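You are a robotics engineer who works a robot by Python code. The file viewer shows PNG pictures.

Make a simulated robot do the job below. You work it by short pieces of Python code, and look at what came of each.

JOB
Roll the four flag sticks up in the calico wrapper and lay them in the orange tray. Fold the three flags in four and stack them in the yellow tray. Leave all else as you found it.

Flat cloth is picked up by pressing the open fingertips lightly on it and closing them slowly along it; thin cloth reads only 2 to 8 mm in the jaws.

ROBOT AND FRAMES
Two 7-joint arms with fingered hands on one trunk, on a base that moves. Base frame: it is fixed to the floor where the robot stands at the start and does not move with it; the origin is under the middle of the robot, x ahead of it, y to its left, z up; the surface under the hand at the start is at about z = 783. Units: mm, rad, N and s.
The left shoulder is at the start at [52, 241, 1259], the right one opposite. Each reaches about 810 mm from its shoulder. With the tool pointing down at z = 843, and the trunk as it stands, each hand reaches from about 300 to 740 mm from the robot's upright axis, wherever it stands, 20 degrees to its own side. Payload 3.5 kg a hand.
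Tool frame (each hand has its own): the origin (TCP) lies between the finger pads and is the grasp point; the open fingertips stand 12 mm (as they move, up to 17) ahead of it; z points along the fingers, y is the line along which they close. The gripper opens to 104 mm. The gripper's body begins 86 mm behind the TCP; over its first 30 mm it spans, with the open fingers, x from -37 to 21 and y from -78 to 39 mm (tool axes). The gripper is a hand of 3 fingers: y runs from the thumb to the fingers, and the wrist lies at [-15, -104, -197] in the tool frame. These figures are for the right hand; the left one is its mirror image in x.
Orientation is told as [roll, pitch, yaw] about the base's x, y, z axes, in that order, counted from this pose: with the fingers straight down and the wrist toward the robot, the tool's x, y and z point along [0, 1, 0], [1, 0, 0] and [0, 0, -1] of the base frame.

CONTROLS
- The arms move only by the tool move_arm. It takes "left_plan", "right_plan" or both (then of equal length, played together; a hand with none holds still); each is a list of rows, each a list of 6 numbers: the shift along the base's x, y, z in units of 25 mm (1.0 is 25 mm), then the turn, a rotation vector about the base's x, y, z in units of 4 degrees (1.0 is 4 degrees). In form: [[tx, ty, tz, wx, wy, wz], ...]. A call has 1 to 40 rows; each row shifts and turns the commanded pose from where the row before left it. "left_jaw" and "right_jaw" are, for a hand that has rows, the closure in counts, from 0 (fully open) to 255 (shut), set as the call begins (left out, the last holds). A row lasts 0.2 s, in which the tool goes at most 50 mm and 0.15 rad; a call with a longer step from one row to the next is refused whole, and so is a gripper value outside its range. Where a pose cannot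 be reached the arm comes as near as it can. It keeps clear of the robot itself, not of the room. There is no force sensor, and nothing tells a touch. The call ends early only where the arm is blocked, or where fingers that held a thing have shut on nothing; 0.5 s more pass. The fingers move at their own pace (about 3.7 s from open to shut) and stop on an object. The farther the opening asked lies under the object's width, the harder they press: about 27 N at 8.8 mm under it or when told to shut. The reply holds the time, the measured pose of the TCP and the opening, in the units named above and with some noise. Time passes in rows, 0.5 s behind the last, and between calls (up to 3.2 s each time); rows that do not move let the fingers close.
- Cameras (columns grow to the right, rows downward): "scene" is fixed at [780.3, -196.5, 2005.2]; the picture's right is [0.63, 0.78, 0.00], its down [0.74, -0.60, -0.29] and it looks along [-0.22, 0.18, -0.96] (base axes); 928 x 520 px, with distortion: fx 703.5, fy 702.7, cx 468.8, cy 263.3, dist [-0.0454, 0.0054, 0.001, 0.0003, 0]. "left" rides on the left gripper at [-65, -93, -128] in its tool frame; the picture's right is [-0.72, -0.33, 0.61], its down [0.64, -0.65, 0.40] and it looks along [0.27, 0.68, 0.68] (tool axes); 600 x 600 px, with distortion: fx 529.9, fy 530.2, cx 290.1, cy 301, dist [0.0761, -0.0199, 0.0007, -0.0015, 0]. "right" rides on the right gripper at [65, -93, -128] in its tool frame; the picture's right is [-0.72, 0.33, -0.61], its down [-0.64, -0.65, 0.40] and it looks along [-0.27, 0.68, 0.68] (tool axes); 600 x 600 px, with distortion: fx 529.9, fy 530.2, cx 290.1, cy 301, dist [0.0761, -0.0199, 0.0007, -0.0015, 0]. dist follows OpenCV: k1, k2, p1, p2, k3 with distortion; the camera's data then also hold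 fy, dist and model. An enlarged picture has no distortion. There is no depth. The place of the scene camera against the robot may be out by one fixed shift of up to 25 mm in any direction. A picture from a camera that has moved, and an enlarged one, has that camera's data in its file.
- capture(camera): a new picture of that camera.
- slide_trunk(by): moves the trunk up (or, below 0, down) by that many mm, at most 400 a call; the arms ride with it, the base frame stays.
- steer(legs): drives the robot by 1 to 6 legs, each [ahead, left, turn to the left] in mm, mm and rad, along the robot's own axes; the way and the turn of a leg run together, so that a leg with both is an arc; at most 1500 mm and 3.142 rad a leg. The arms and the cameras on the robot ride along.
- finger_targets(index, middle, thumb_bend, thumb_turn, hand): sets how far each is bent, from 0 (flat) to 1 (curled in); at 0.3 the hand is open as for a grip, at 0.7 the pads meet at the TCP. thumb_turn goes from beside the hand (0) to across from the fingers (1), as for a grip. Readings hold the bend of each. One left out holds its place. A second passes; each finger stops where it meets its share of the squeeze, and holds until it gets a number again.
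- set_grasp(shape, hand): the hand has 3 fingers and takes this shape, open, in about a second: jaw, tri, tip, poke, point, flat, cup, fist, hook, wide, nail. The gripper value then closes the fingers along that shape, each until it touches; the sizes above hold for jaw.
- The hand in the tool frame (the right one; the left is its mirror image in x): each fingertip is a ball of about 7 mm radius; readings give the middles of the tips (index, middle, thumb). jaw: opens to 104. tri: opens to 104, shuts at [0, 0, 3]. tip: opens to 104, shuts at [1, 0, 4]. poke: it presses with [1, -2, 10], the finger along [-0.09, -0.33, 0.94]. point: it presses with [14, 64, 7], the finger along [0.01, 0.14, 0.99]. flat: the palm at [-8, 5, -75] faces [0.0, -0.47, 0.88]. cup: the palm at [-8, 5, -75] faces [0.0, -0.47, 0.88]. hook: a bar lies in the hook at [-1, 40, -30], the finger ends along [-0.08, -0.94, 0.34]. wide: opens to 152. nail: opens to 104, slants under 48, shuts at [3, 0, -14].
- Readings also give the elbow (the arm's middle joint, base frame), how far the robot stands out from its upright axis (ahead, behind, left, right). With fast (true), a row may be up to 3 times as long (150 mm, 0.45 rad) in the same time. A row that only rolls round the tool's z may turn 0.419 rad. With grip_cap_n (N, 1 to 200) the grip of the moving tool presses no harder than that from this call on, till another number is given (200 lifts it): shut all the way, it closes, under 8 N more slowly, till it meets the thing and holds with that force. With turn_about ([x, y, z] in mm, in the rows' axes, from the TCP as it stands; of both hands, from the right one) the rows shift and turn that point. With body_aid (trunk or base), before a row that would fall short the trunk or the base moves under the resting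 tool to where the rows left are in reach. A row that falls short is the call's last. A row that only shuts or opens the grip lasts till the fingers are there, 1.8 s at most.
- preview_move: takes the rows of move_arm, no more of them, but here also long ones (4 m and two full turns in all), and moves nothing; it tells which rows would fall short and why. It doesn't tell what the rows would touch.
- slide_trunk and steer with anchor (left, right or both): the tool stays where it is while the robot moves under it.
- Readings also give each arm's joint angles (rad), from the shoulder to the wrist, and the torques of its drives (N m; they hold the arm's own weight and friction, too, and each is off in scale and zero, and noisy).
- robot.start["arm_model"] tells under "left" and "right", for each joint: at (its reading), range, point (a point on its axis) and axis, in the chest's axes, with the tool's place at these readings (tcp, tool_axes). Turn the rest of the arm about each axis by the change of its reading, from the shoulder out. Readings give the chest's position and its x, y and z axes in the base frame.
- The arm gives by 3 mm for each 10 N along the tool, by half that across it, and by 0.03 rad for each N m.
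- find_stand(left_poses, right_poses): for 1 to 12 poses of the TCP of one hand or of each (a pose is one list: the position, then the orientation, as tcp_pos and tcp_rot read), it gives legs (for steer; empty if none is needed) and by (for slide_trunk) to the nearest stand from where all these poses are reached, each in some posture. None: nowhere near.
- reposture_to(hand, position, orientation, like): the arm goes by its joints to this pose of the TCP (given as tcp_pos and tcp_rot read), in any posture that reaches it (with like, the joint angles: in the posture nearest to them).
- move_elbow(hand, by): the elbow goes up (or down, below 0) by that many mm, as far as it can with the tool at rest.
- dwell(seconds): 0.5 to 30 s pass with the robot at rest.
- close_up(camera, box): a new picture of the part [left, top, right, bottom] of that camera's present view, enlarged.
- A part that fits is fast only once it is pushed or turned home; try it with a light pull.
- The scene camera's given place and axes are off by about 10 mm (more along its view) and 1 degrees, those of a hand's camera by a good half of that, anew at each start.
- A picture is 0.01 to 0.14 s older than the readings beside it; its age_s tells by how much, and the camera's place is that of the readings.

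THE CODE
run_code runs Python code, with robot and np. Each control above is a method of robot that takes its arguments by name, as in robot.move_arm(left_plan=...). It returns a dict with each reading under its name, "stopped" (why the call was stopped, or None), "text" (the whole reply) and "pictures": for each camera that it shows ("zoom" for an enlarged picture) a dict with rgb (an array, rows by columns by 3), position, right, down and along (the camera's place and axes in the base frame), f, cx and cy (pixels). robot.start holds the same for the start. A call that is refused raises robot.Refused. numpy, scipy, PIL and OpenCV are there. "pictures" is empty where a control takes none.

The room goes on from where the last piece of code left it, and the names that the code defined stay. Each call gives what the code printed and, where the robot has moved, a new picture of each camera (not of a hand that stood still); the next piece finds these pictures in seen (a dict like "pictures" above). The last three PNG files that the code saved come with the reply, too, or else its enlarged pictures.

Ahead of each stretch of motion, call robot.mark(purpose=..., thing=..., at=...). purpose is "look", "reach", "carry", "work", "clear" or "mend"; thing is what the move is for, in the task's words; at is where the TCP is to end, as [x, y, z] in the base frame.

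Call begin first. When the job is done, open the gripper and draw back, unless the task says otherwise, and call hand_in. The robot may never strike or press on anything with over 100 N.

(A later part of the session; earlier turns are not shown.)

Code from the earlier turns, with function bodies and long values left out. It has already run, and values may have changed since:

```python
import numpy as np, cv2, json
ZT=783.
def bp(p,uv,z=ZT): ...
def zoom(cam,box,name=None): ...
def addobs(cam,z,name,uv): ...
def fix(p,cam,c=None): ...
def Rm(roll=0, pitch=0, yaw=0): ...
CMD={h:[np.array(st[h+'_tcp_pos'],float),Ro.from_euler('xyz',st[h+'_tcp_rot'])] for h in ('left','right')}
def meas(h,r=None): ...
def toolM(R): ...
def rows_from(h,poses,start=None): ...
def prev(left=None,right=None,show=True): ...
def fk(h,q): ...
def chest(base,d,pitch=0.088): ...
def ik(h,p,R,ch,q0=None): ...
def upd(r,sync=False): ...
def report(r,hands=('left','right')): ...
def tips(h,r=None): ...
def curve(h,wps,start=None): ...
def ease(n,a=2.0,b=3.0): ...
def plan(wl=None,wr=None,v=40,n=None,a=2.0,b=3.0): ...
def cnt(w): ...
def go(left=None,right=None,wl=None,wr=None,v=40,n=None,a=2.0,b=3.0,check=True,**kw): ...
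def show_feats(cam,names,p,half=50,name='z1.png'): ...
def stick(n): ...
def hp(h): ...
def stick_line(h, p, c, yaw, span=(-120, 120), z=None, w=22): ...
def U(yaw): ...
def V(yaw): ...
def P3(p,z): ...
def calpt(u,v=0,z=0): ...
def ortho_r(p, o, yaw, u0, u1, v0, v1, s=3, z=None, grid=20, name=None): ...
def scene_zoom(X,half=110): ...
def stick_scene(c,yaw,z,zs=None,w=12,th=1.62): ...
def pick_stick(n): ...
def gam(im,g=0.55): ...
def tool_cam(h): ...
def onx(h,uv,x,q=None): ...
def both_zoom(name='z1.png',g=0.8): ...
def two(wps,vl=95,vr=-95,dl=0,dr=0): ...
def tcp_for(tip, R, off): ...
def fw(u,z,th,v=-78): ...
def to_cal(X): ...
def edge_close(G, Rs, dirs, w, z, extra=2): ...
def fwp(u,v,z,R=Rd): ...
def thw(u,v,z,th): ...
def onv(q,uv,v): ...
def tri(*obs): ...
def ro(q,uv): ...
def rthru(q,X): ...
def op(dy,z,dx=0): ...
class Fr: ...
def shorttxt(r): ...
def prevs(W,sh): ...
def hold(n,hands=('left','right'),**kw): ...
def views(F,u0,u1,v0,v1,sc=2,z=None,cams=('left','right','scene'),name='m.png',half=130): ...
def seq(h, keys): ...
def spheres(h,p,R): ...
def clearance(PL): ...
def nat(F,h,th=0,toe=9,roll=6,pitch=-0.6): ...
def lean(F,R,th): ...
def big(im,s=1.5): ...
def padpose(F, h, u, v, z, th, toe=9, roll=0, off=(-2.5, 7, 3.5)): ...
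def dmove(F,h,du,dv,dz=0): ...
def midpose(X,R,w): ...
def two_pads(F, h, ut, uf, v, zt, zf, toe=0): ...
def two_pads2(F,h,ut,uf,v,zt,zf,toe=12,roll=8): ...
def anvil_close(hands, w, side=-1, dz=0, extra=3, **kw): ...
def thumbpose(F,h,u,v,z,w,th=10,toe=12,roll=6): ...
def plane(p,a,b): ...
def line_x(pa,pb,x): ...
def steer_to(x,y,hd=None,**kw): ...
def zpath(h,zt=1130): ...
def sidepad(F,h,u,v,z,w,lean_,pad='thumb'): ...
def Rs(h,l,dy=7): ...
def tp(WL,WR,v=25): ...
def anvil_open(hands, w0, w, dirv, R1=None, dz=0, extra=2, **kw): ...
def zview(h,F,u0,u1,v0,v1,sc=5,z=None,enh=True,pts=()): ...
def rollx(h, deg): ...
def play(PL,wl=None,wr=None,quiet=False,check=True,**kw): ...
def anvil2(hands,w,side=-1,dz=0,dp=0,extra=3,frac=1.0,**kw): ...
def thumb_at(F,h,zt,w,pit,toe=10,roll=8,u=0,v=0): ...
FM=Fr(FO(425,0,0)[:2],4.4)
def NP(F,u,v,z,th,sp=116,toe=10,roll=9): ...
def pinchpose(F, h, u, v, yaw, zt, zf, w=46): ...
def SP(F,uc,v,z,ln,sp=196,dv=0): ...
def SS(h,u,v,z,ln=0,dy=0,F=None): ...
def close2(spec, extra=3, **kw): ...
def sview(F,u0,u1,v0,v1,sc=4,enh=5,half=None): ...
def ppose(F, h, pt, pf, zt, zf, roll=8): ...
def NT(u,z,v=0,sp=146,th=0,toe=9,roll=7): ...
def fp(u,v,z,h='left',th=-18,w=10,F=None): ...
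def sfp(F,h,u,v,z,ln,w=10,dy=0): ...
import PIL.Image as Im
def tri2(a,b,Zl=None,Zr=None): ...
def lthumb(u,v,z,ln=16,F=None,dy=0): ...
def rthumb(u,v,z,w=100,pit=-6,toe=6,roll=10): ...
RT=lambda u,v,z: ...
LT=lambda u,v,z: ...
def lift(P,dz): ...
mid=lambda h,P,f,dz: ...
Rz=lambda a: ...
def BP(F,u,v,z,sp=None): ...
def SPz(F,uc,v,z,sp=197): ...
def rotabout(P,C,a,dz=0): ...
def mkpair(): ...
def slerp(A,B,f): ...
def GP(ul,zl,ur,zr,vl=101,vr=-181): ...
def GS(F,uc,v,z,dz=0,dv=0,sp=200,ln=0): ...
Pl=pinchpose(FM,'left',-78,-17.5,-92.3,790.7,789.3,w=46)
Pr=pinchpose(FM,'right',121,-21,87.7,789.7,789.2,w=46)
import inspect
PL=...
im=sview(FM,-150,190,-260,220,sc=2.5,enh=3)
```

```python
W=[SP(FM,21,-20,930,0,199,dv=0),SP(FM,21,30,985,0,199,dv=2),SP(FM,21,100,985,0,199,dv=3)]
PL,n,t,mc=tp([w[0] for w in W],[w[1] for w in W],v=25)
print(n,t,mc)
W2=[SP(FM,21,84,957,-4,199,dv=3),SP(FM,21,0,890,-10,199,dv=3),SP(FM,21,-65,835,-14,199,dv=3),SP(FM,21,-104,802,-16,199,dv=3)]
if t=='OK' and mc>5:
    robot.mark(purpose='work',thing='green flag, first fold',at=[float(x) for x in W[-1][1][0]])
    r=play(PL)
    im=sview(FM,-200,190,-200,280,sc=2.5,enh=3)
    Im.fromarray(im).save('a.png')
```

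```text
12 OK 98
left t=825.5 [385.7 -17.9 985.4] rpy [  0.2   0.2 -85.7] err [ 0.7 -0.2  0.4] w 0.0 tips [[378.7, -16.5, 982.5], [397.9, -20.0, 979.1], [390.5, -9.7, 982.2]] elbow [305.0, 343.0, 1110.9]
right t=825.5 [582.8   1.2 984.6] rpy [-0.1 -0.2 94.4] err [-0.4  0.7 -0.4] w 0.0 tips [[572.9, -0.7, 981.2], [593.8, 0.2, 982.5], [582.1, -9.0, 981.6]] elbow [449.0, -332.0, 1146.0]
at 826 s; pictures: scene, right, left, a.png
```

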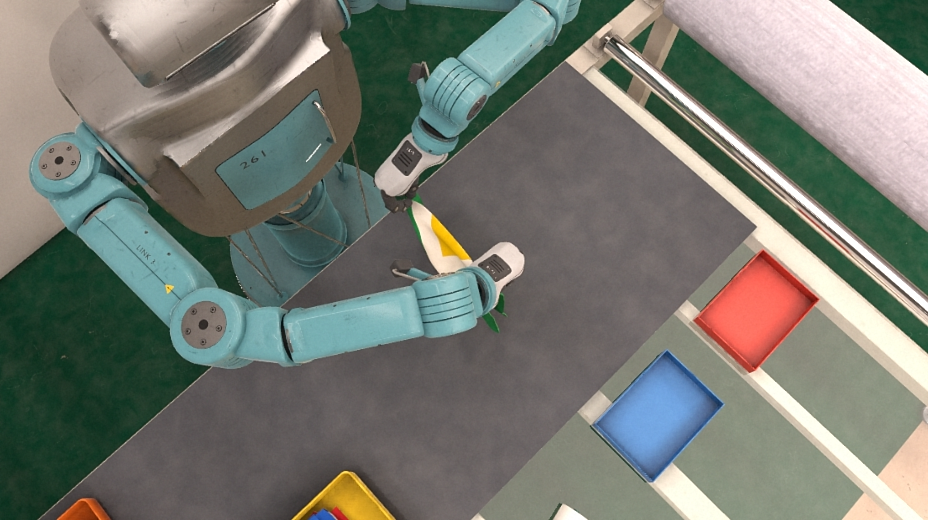

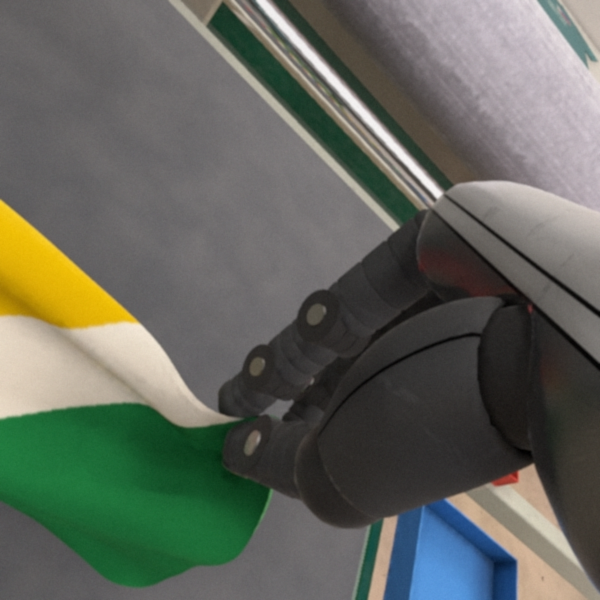

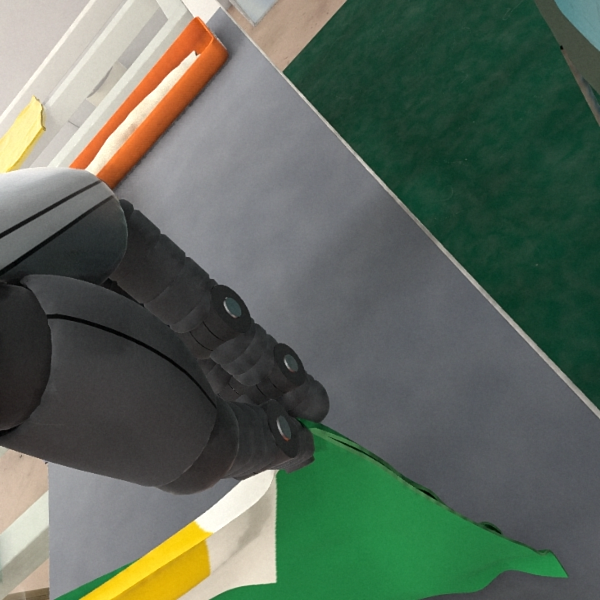

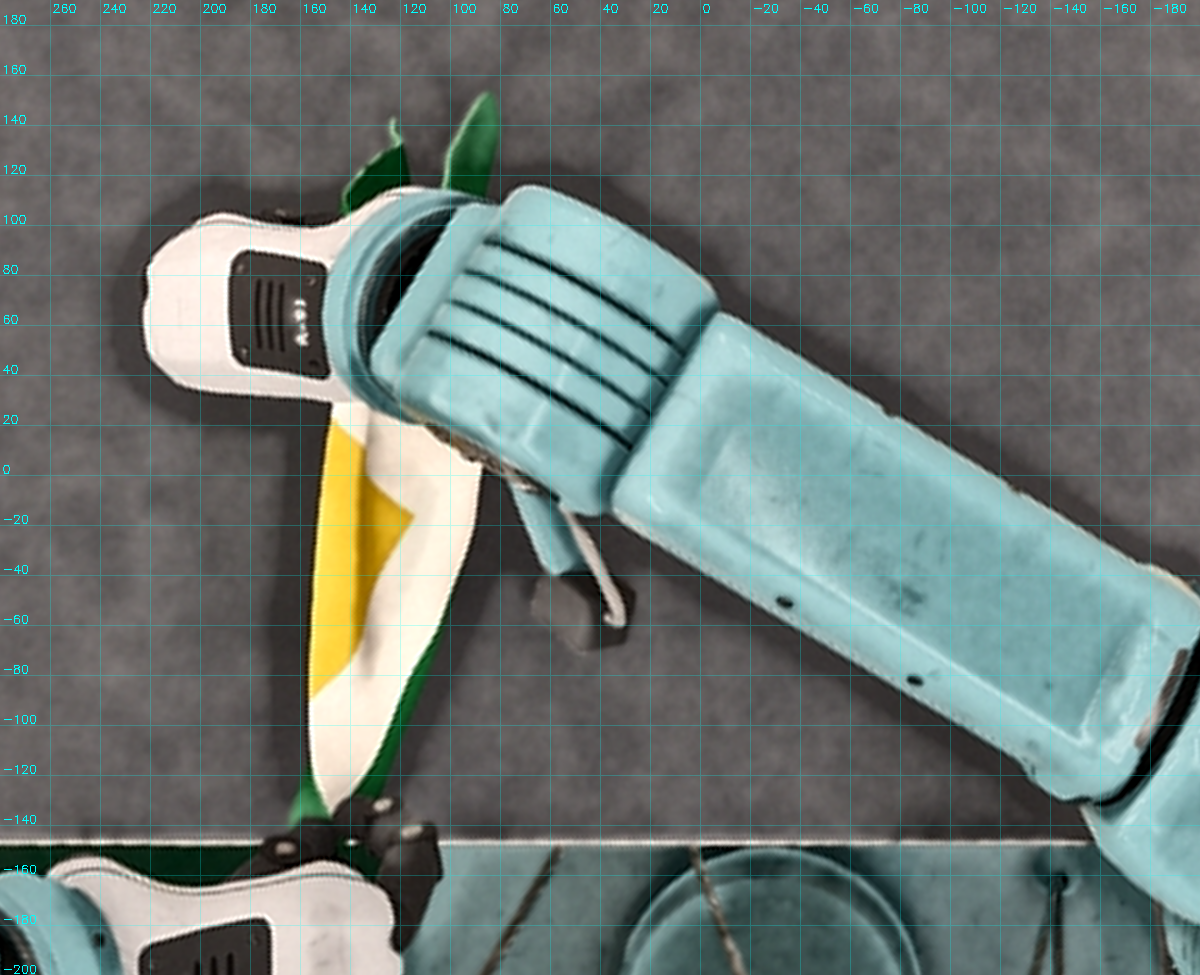

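```python
print({h:(np.round(CMD[h][0],1)) for h in CMD})
a=scene_zoom(FM(20,110,880),130)
Im.fromarray(a['rgb']).save('a.png')
b=zoom('left',[150,330,600,600]); Im.fromarray(b['rgb']).save('b.png')
c=zoom('right',[0,250,350,600]); Im.fromarray(c['rgb']).save('c.png')
```

```text
{'left': array([385. , -17.7, 985. ]), 'right': array([5.832e+02, 5.000e-01, 9.850e+02])}
at 827 s; pictures: a.png, b.png, c.png
```

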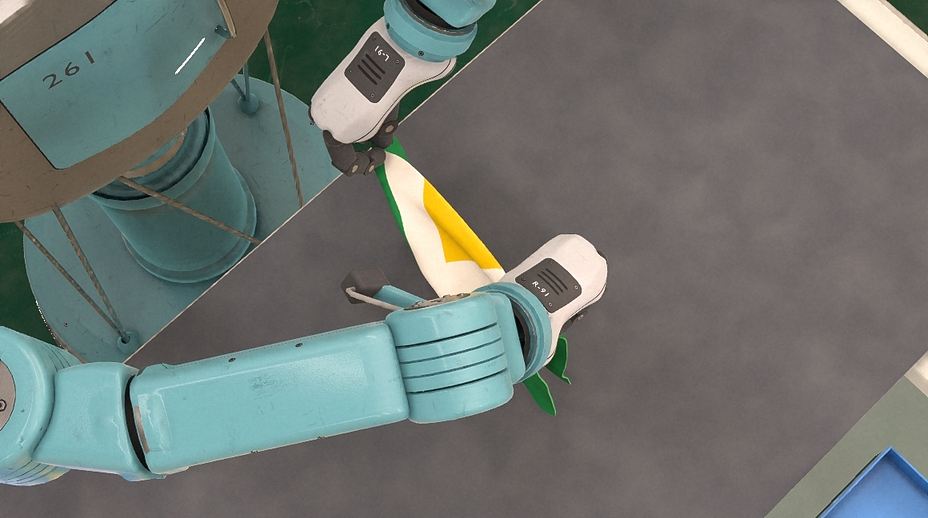

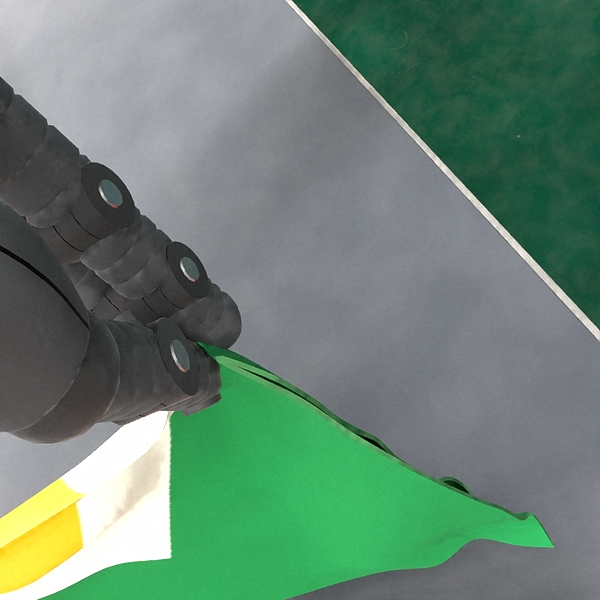

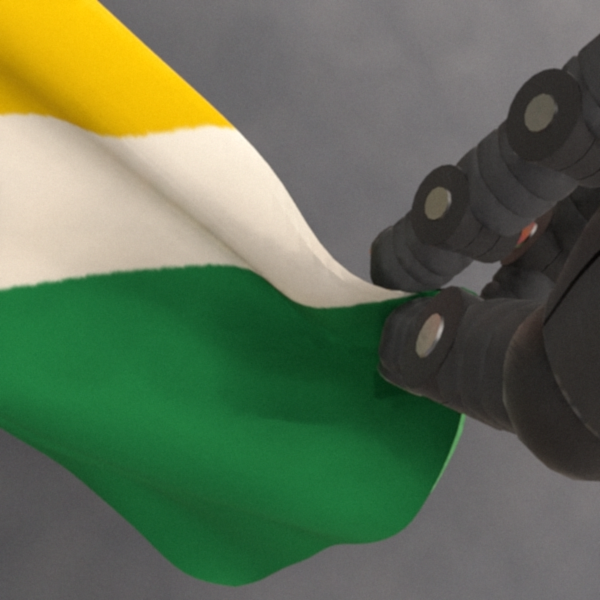

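```python
PL,n,t,mc=tp([w[0] for w in W2],[w[1] for w in W2],v=18)
print(n,t,mc)
if t=='OK' and mc>5:
    robot.mark(purpose='work',thing='green flag, first fold',at=[float(x) for x in W2[-1][1][0]])
    r=play(PL)
    im=sview(FM,-150,190,-200,160,sc=3,enh=3)
    Im.fromarray(im).save('a.png')
```

```text
18 OK 99
left t=831.1 [ 401.1 -222.1  801.8] rpy [ -0.1  15.8 -85.8] err [ 0.4 -1.  -0.2] w 0.0 tips [[394.0, -220.0, 799.5], [413.1, -222.4, 794.9], [405.9, -213.3, 800.8]] elbow [398.0, 105.0, 1037.0]
right t=831.1 [ 599.8 -203.4  804.5] rpy [ -0.3 -16.   94.3] err [ 0.9 -0.5  2.5] w 0.0 tips [[590.7, -203.6, 801.8], [610.9, -202.0, 801.3], [600.8, -212.2, 798.7]] elbow [392.0, -502.0, 1014.1]
at 831 s; pictures: scene, right, left, a.png
```

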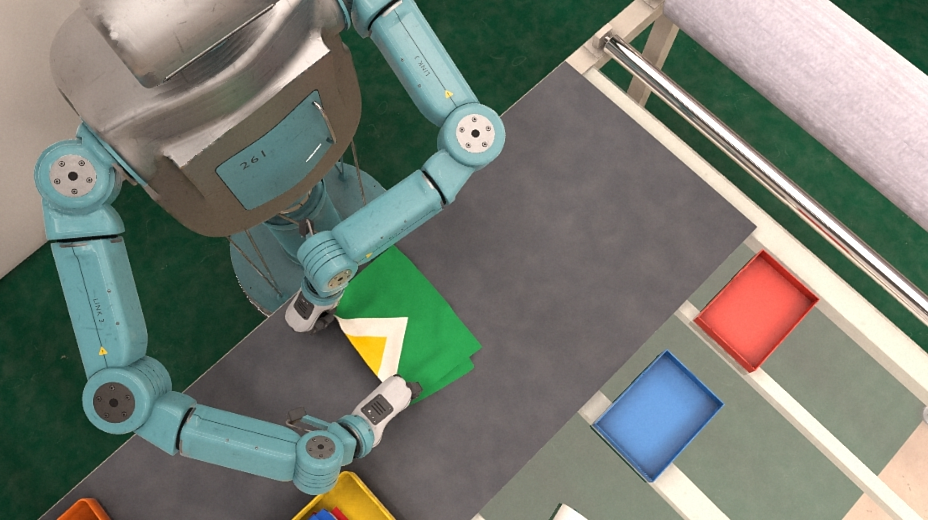

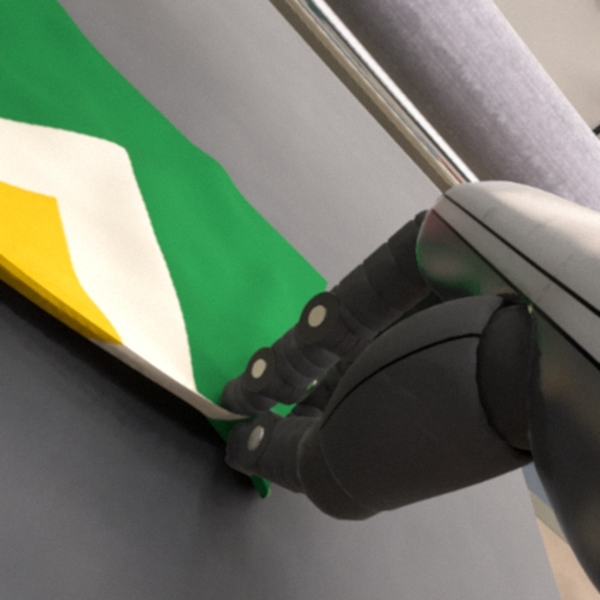

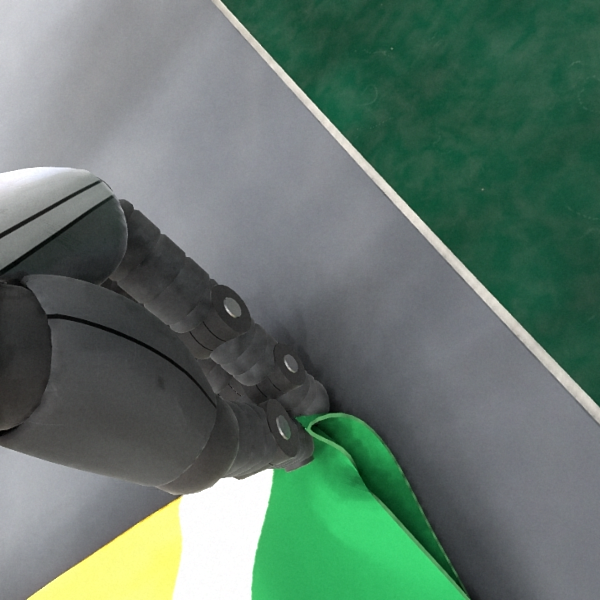

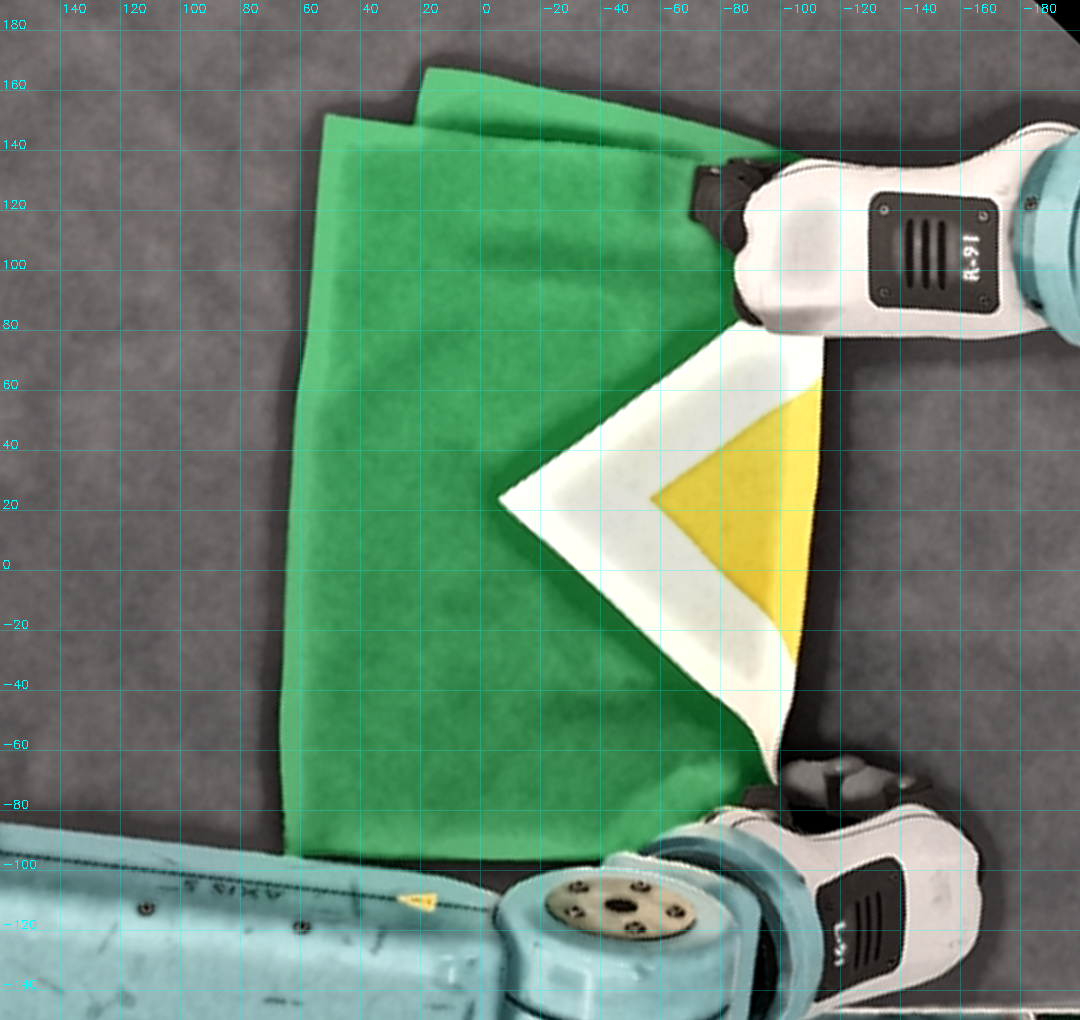

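```python
a=sview(FM,100,190,-90,80,sc=6,enh=4); Im.fromarray(a).save('a.png')
b=sview(FM,-120,170,-130,90,sc=4,enh=9); Im.fromarray(b).save('b.png')
c=zoom('left',[280,380,520,600]); Im.fromarray(c['rgb']).save('c.png')
```

```text
at 832 s; pictures: a.png, b.png, c.png
```

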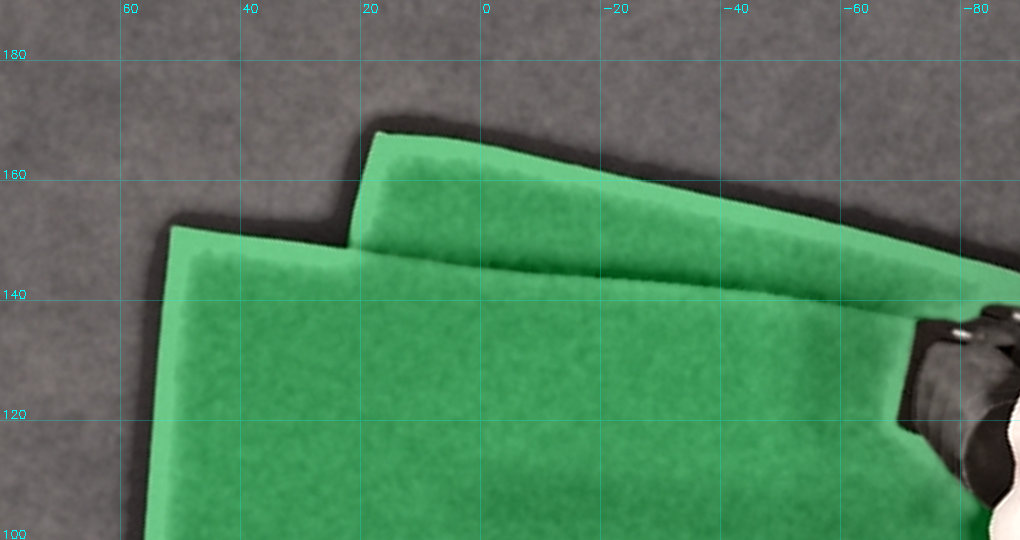

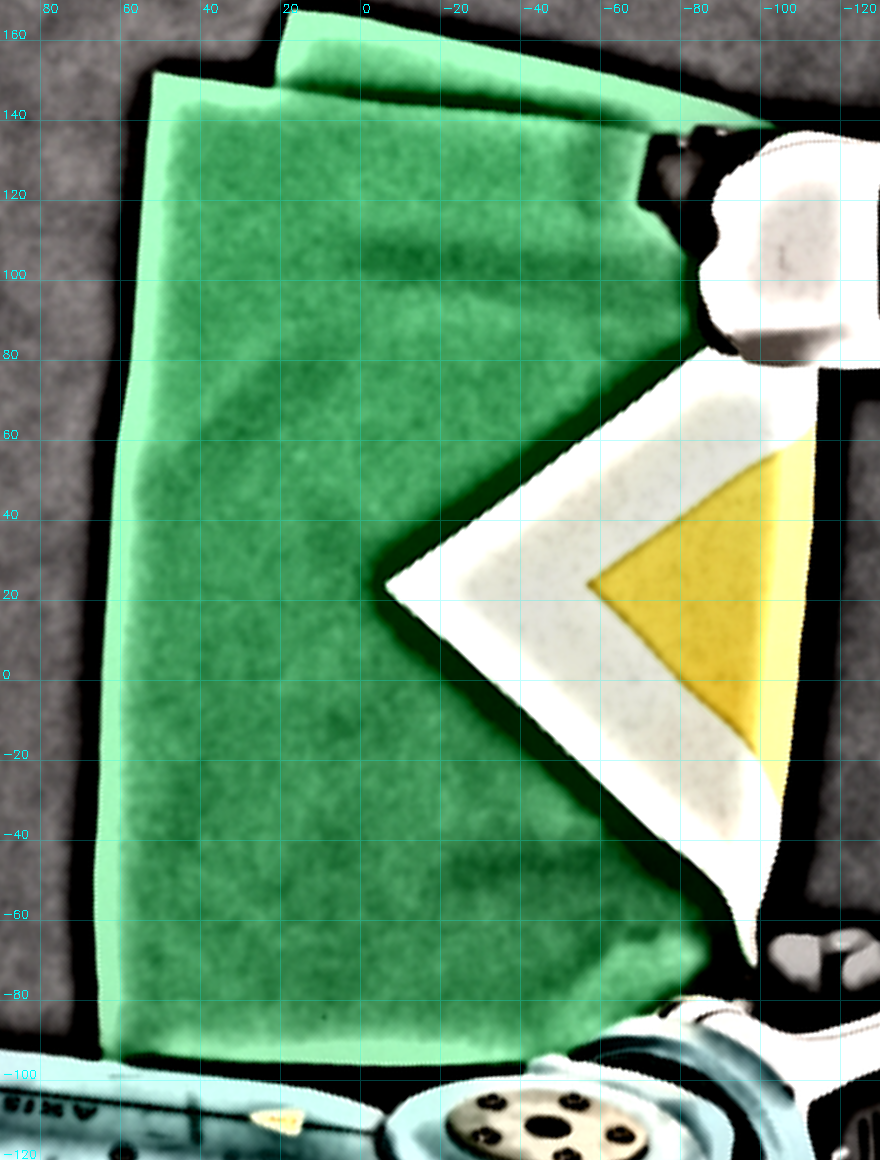

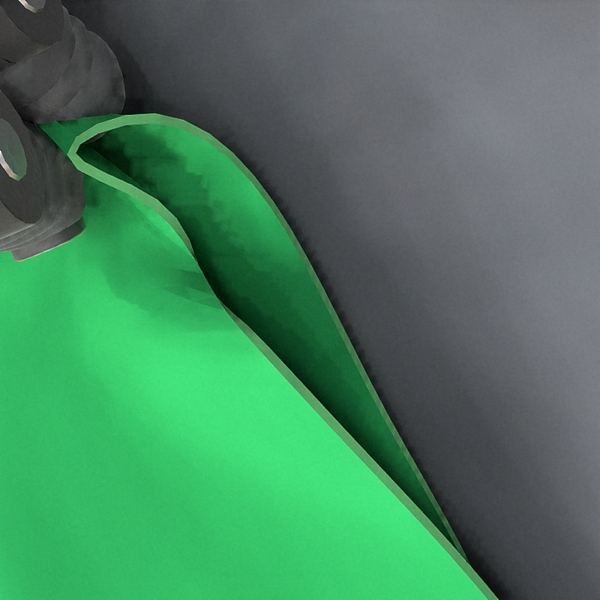

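```python
W3=[SP(FM,21,-112,822,-15,199,dv=3),SP(FM,21,-124,850,-14,199,dv=3)]
W4=[SP(FM,21,-144,826,-15,199,dv=3),SP(FM,21,-153,803,-16,199,dv=3)]
print(tp([w[0] for w in W3+W4],[w[1] for w in W3+W4],v=14)[1:])
PL,n,t,mc=tp([w[0] for w in W3],[w[1] for w in W3],v=14)
print(n,t,mc)
if t=='OK' and mc>5:
    robot.mark(purpose='work',thing='green flag, first fold',at=[float(x) for x in W4[-1][1][0]])
    r=play(PL)
    im=sview(FM,-150,190,-200,160,sc=3,enh=3)
    Im.fromarray(im).save('a.png')
```

```text
(11, 'OK', 99)
7 OK 99
left t=833.3 [ 402.6 -241.2  849.8] rpy [ -0.1  14.3 -85.8] err [ 0.4 -0.1 -0.2] w 0.0 tips [[395.5, -239.2, 847.5], [414.7, -241.7, 842.9], [407.4, -232.5, 848.6]] elbow [404.0, 92.0, 1058.0]
right t=833.3 [ 600.5 -222.1  849.3] rpy [ -0.3 -14.2  94.4] err [ 0.1  0.7 -0.7] w 0.0 tips [[590.6, -222.7, 845.9], [612.5, -221.0, 845.8], [601.5, -231.1, 843.8]] elbow [391.0, -521.0, 1037.0]
at 833 s; pictures: scene, right, left, a.png
```

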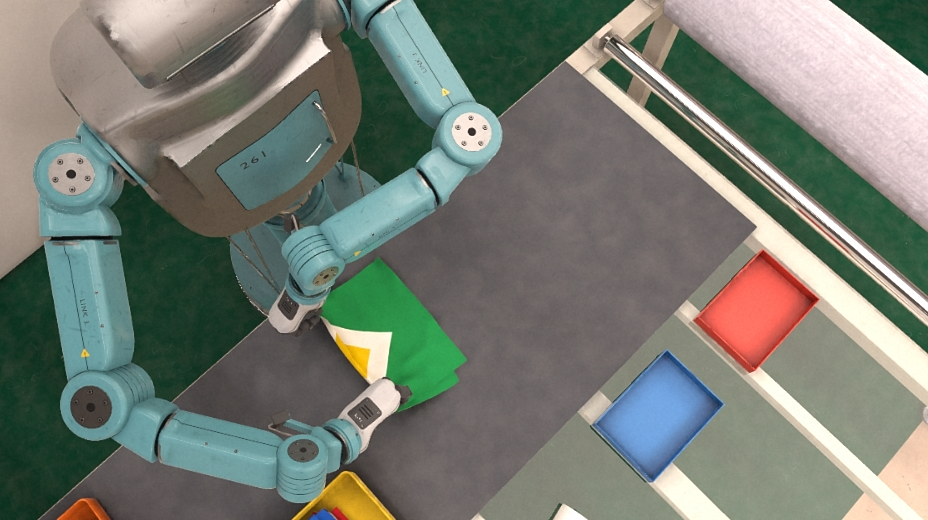

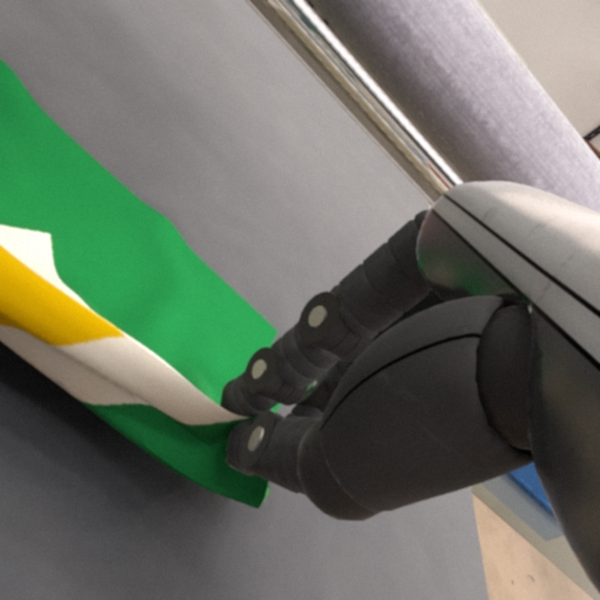

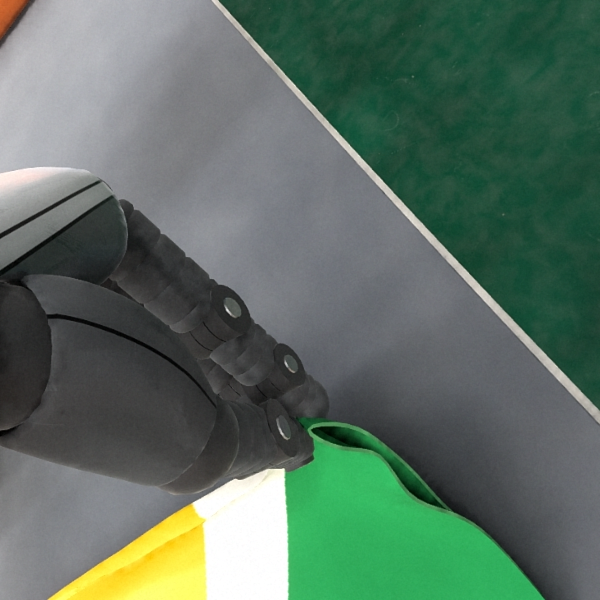

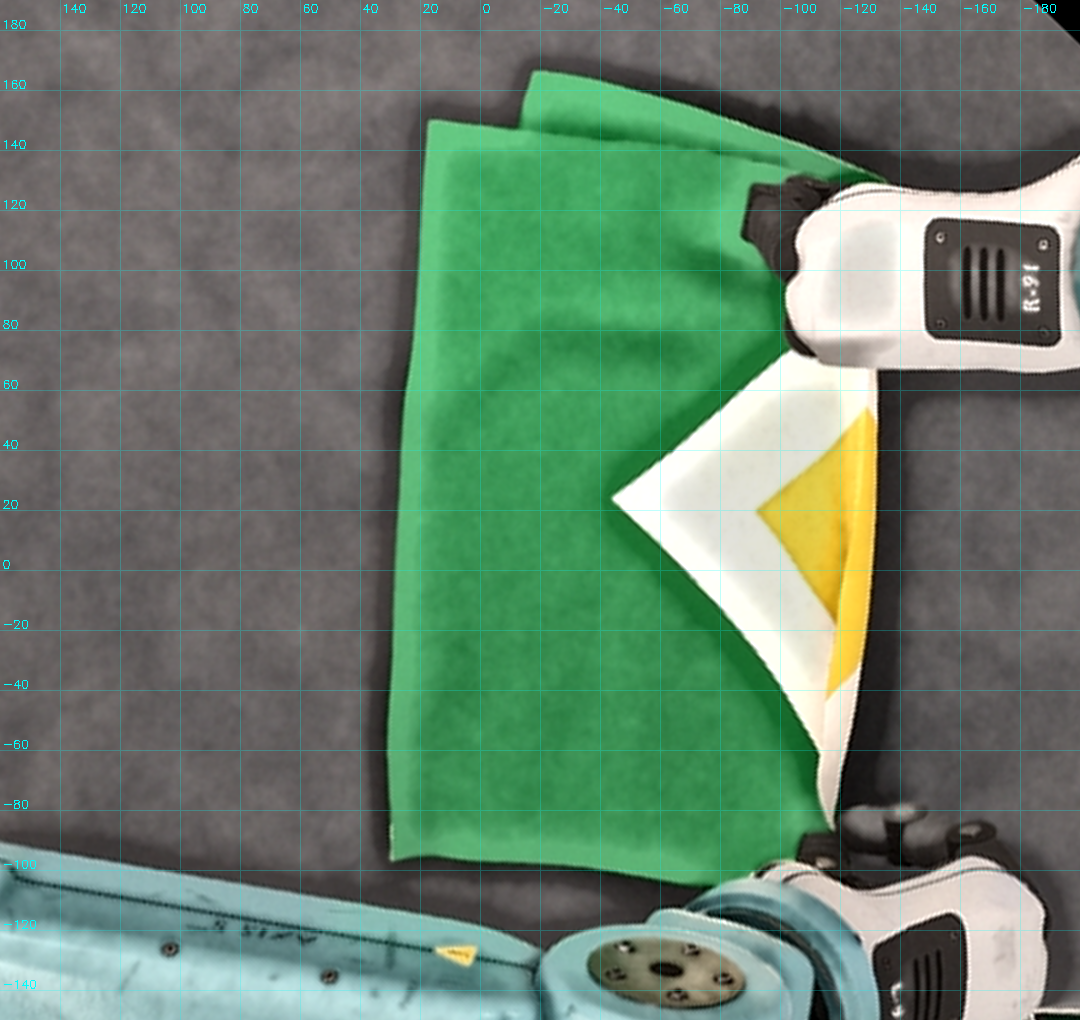

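```python
Wa=[SP(FM,21,-70,925,-8,199,dv=3),SP(FM,21,10,985,-2,199,dv=3),SP(FM,21,118,985,0,199,dv=3)]
Wb=[SP(FM,21,108,958,-4,199,dv=3),SP(FM,21,55,942,-9,199,dv=3),SP(FM,21,-10,926,-12,199,dv=3)]
Wc=[SP(FM,21,-62,882,-14,199,dv=3),SP(FM,21,-100,838,-15,199,dv=3),SP(FM,21,-122,803,-16,199,dv=3)]
PL,n,t,mc=tp([w[0] for w in Wa],[w[1] for w in Wa],v=25)
print(n,t,mc)
if t=='OK' and mc>5:
    robot.mark(purpose='mend',thing='green flag, first fold laid anew',at=[float(x) for x in Wc[-1][1][0]])
    r=play(PL)
    PL,n,t,mc=tp([w[0] for w in Wb],[w[1] for w in Wb],v=18)
    print(n,t,mc)
    if t=='OK':
        r=play(PL)
    im=sview(FM,-150,190,-160,200,sc=3,enh=3)
    Im.fromarray(im).save('a.png')
```

```text
15 OK 99
left t=836.8 [3.838e+02 2.000e-01 9.852e+02] rpy [ -0.    0.4 -85.6] err [ 0.1 -0.   0.2] w 0.0 tips [[378.1, 1.6, 981.8], [396.0, -0.9, 979.3], [388.6, 8.4, 982.1]] elbow [292.0, 351.0, 1094.0]
right t=836.8 [581.1  19.3 984.4] rpy [-0.2 -0.3 94.5] err [-0.7  0.8 -0.6] w 0.0 tips [[571.2, 18.5, 981.9], [593.1, 19.6, 980.9], [582.2, 9.3, 981.3]] elbow [447.0, -313.0, 1145.0]
11 OK 99
left t=839.6 [ 393.5 -127.5  926.4] rpy [  0.   11.9 -85.5] err [ 0.  -0.1  0.4] w 0.0 tips [[386.0, -125.5, 923.2], [405.8, -129.1, 918.9], [398.2, -118.8, 924.9]] elbow [394.0, 208.0, 1081.0]
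right t=839.6 [ 591.4 -108.9  925.3] rpy [  0.2 -11.9  94.4] err [-0.3  0.2 -0.7] w 0.0 tips [[581.5, -110.4, 922.4], [603.4, -107.9, 921.7], [592.4, -118.1, 920.2]] elbow [432.0, -458.0, 1074.0]
at 840 s; pictures: scene, right, left, a.png
```

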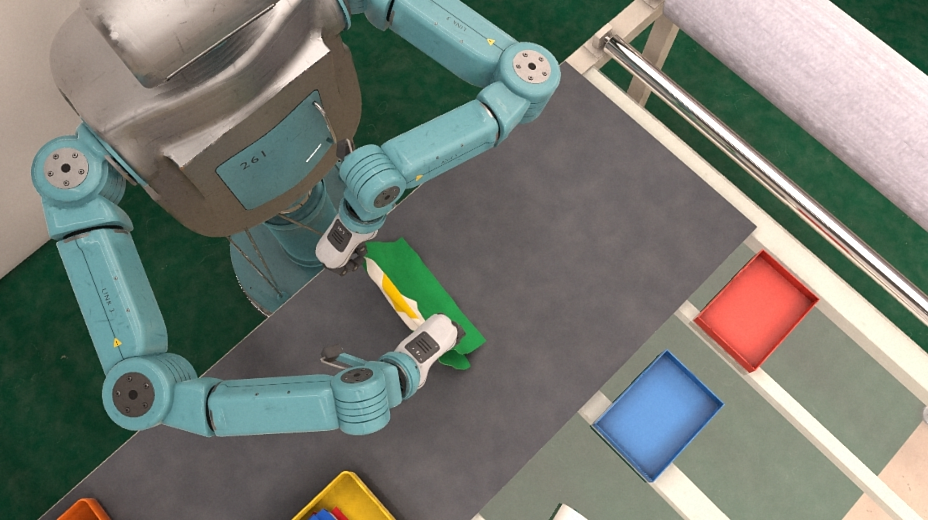

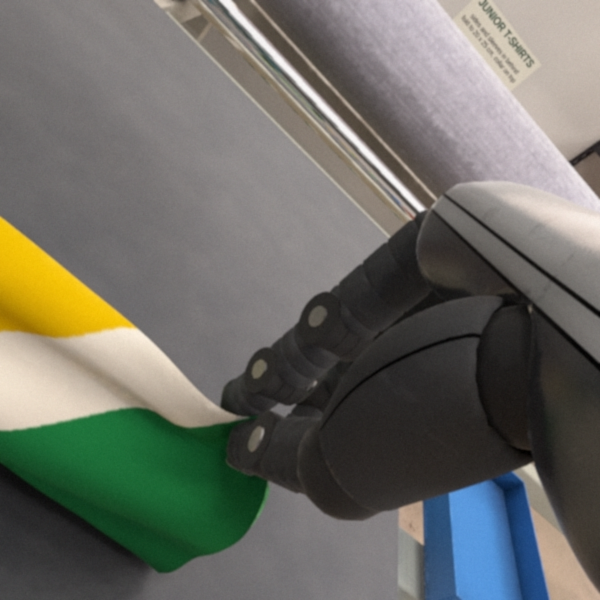

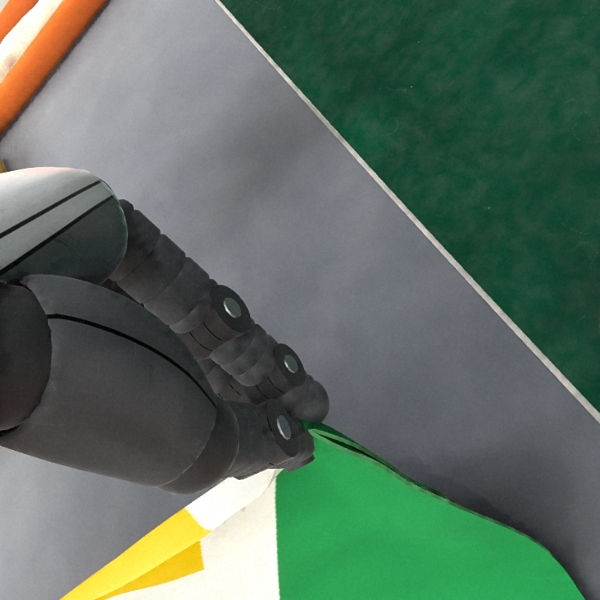

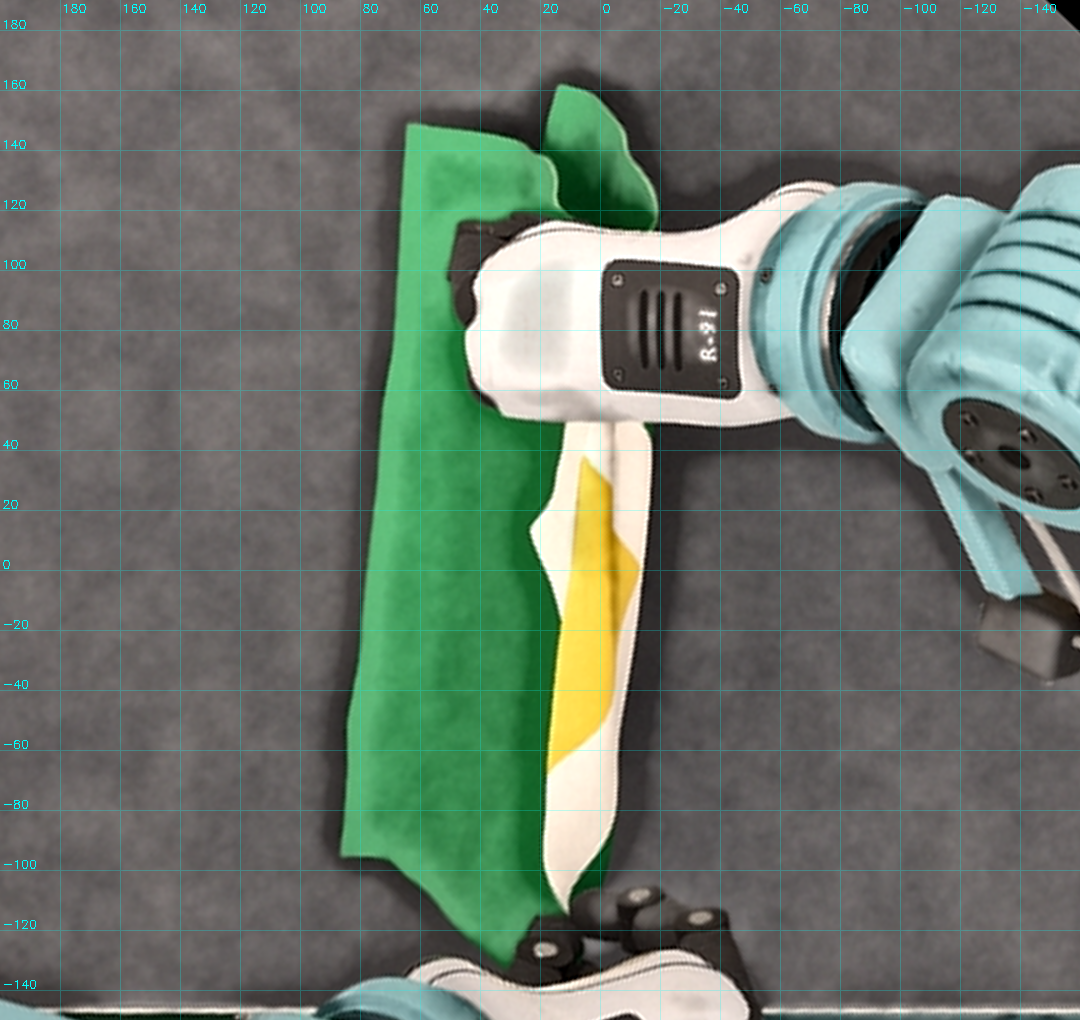

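```python
a=scene_zoom(FM(135,10,ZT+20),28); Im.fromarray(a['rgb']).save('a.png')
b=zoom('right',[60,380,290,600]); Im.fromarray(gam(b['rgb'],0.6) if True else b['rgb']).save('b.png')
c=zoom('left',[280,380,600,600]); Im.fromarray(c['rgb']).save('c.png')
pr=fix(hp('right'),'right')
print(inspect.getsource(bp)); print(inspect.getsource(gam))
for px in [(160,573),(185,560),(215,555),(0,462),(80,520)]:
    print(px,[np.round(FM.inv(bp(pr,px[0],px[1],z)),0) if hasattr(FM,'inv') else bp(pr,px[0],px[1],z) for z in (785,820,860)])
```

```text
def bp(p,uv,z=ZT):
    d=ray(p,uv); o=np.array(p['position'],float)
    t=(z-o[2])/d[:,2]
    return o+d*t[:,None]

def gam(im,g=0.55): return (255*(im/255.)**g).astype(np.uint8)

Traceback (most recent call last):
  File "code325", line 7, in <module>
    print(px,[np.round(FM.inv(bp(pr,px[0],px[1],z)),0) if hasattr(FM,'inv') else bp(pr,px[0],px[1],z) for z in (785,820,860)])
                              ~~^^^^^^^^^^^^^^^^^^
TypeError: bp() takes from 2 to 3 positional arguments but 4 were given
at 840 s; pictures: a.png, b.png, c.png
```

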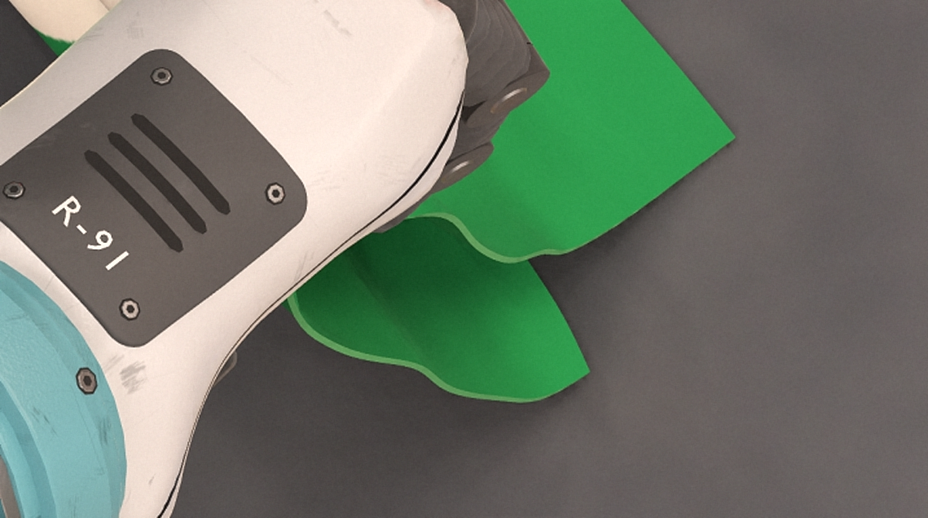

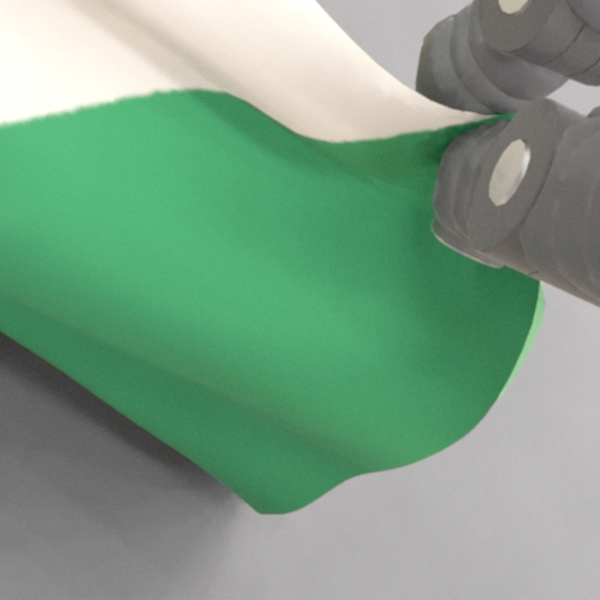

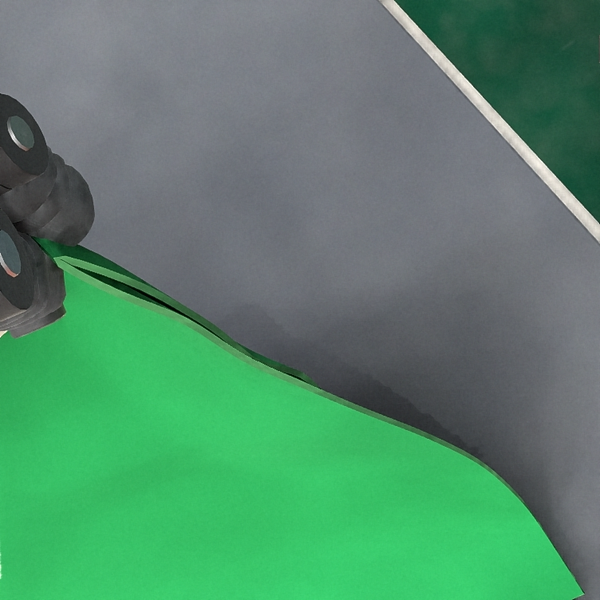

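```python
pr=fix(hp('right'),'right')
def toF(F,p):
    p=np.atleast_2d(p); o=F(0,0,0); d=p-o; c,s=np.cos(np.radians(F.y)),np.sin(np.radians(F.y))
    return np.round(np.c_[d[:,0]*c+d[:,1]*s,-d[:,0]*s+d[:,1]*c,p[:,2]],1)
print('cam',toF(FM,pr['position']))
for px in [(160,573),(170,572),(195,558),(215,555),(245,535),(262,510),(268,485),(0,462),(80,520)]:
    print(px,[tuple(toF(FM,bp(pr,[px],z))[0]) for z in (785,820,860,890)])
sa=scene_zoom(FM(135,10,ZT+20),28)
for px in [(589,372),(540,401),(500,401),(445,388),(420,368),(350,354),(300,325),(288,298),(735,137),(560,252),(515,261),(440,214),(532,263)]:
    print(px,[tuple(toF(FM,bp(sa,[px],z))[0]) for z in (785,820,860,890)])
```

```text
cam [[  53.8 -125.7 1037.7]]
(160, 573) [(np.float64(165.0), np.float64(4.4), np.float64(785.0)), (np.float64(149.6), np.float64(-13.6), np.float64(820.0)), (np.float64(132.0), np.float64(-34.2), np.float64(860.0)), (np.float64(118.8), np.float64(-49.6), np.float64(890.0))]
(170, 572) [(np.float64(169.8), np.float64(7.4), np.float64(785.0)), (np.float64(153.8), np.float64(-11.0), np.float64(820.0)), (np.float64(135.4), np.float64(-32.1), np.float64(860.0)), (np.float64(121.7), np.float64(-47.9), np.float64(890.0))]
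(195, 558) [(np.float64(180.4), np.float64(20.2), np.float64(785.0)), (np.float64(162.8), np.float64(0.0), np.float64(820.0)), (np.float64(142.8), np.float64(-23.1), np.float64(860.0)), (np.float64(127.8), np.float64(-40.4), np.float64(890.0))]
(215, 555) [(np.float64(191.2), np.float64(27.7), np.float64(785.0)), (np.float64(172.2), np.float64(6.5), np.float64(820.0)), (np.float64(150.4), np.float64(-17.8), np.float64(860.0)), (np.float64(134.1), np.float64(-36.0), np.float64(890.0))]
(245, 535) [(np.float64(206.0), np.float64(47.8), np.float64(785.0)), (np.float64(184.9), np.float64(23.7), np.float64(820.0)), (np.float64(160.8), np.float64(-3.7), np.float64(860.0)), (np.float64(142.8), np.float64(-24.3), np.float64(890.0))]
(262, 510) [(np.float64(212.8), np.float64(68.3), np.float64(785.0)), (np.float64(190.8), np.float64(41.4), np.float64(820.0)), (np.float64(165.7), np.float64(10.7), np.float64(860.0)), (np.float64(146.8), np.float64(-12.3), np.float64(890.0))]
(268, 485) [(np.float64(212.4), np.float64(86.2), np.float64(785.0)), (np.float64(190.4), np.float64(56.8), np.float64(820.0)), (np.float64(165.3), np.float64(23.3), np.float64(860.0)), (np.float64(146.5), np.float64(-1.8), np.float64(890.0))]
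(0, 462) [(np.float64(71.9), np.float64(7.9), np.float64(785.0)), (np.float64(69.4), np.float64(-10.6), np.float64(820.0)), (np.float64(66.6), np.float64(-31.8), np.float64(860.0)), (np.float64(64.4), np.float64(-47.6), np.float64(890.0))]
(80, 520) [(np.float64(116.9), np.float64(5.0), np.float64(785.0)), (np.float64(108.2), np.float64(-13.1), np.float64(820.0)), (np.float64(98.2), np.float64(-33.8), np.float64(860.0)), (np.float64(90.7), np.float64(-49.3), np.float64(890.0))]
(589, 372) [(np.float64(162.7), np.float64(13.6), np.float64(785.0)), (np.float64(166.6), np.float64(9.9), np.float64(820.0)), (np.float64(171.0), np.float64(5.8), np.float64(860.0)), (np.float64(174.4), np.float64(2.7), np.float64(890.0))]
(540, 401) [(np.float64(160.3), np.float64(3.2), np.float64(785.0)), (np.float64(164.3), np.float64(-0.1), np.float64(820.0)), (np.float64(168.8), np.float64(-3.9), np.float64(860.0)), (np.float64(172.2), np.float64(-6.7), np.float64(890.0))]
(500, 401) [(np.float64(155.1), np.float64(-2.2), np.float64(785.0)), (np.float64(159.2), np.float64(-5.3), np.float64(820.0)), (np.float64(163.9), np.float64(-8.9), np.float64(860.0)), (np.float64(167.5), np.float64(-11.6), np.float64(890.0))]
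(445, 388) [(np.float64(146.3), np.float64(-7.9), np.float64(785.0)), (np.float64(150.7), np.float64(-10.9), np.float64(820.0)), (np.float64(155.6), np.float64(-14.3), np.float64(860.0)), (np.float64(159.4), np.float64(-16.9), np.float64(890.0))]
(420, 368) [(np.float64(140.4), np.float64(-8.7), np.float64(785.0)), (np.float64(144.9), np.float64(-11.7), np.float64(820.0)), (np.float64(150.1), np.float64(-15.1), np.float64(860.0)), (np.float64(154.0), np.float64(-17.6), np.float64(890.0))]
(350, 354) [(np.float64(129.4), np.float64(-16.4), np.float64(785.0)), (np.float64(134.3), np.float64(-19.1), np.float64(820.0)), (np.float64(139.8), np.float64(-22.2), np.float64(860.0)), (np.float64(144.0), np.float64(-24.6), np.float64(890.0))]
(300, 325) [(np.float64(119.0), np.float64(-19.4), np.float64(785.0)), (np.float64(124.1), np.float64(-22.1), np.float64(820.0)), (np.float64(130.0), np.float64(-25.1), np.float64(860.0)), (np.float64(134.4), np.float64(-27.4), np.float64(890.0))]
(288, 298) [(np.float64(113.7), np.float64(-17.6), np.float64(785.0)), (np.float64(119.0), np.float64(-20.3), np.float64(820.0)), (np.float64(125.1), np.float64(-23.4), np.float64(860.0)), (np.float64(129.6), np.float64(-25.7), np.float64(890.0))]
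(735, 137) [(np.float64(149.7), np.float64(64.1), np.float64(785.0)), (np.float64(154.0), np.float64(59.0), np.float64(820.0)), (np.float64(158.8), np.float64(53.2), np.float64(860.0)), (np.float64(162.5), np.float64(48.9), np.float64(890.0))]
(560, 252) [(np.float64(142.7), np.float64(25.2), np.float64(785.0)), (np.float64(147.1), np.float64(21.3), np.float64(820.0)), (np.float64(152.2), np.float64(16.7), np.float64(860.0)), (np.float64(156.1), np.float64(13.4), np.float64(890.0))]
(515, 261) [(np.float64(138.1), np.float64(17.9), np.float64(785.0)), (np.float64(142.7), np.float64(14.2), np.float64(820.0)), (np.float64(147.9), np.float64(9.9), np.float64(860.0)), (np.float64(151.9), np.float64(6.7), np.float64(890.0))]
(440, 214) [(np.float64(121.9), np.float64(13.9), np.float64(785.0)), (np.float64(126.9), np.float64(10.3), np.float64(820.0)), (np.float64(132.7), np.float64(6.1), np.float64(860.0)), (np.float64(137.1), np.float64(3.0), np.float64(890.0))]
(532, 263) [(np.float64(140.5), np.float64(20.0), np.float64(785.0)), (np.float64(145.1), np.float64(16.2), np.float64(820.0)), (np.float64(150.2), np.float64(11.8), np.float64(860.0)), (np.float64(154.1), np.float64(8.6), np.float64(890.0))]
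at 840 s; pictures: 1865_zoom.png
```

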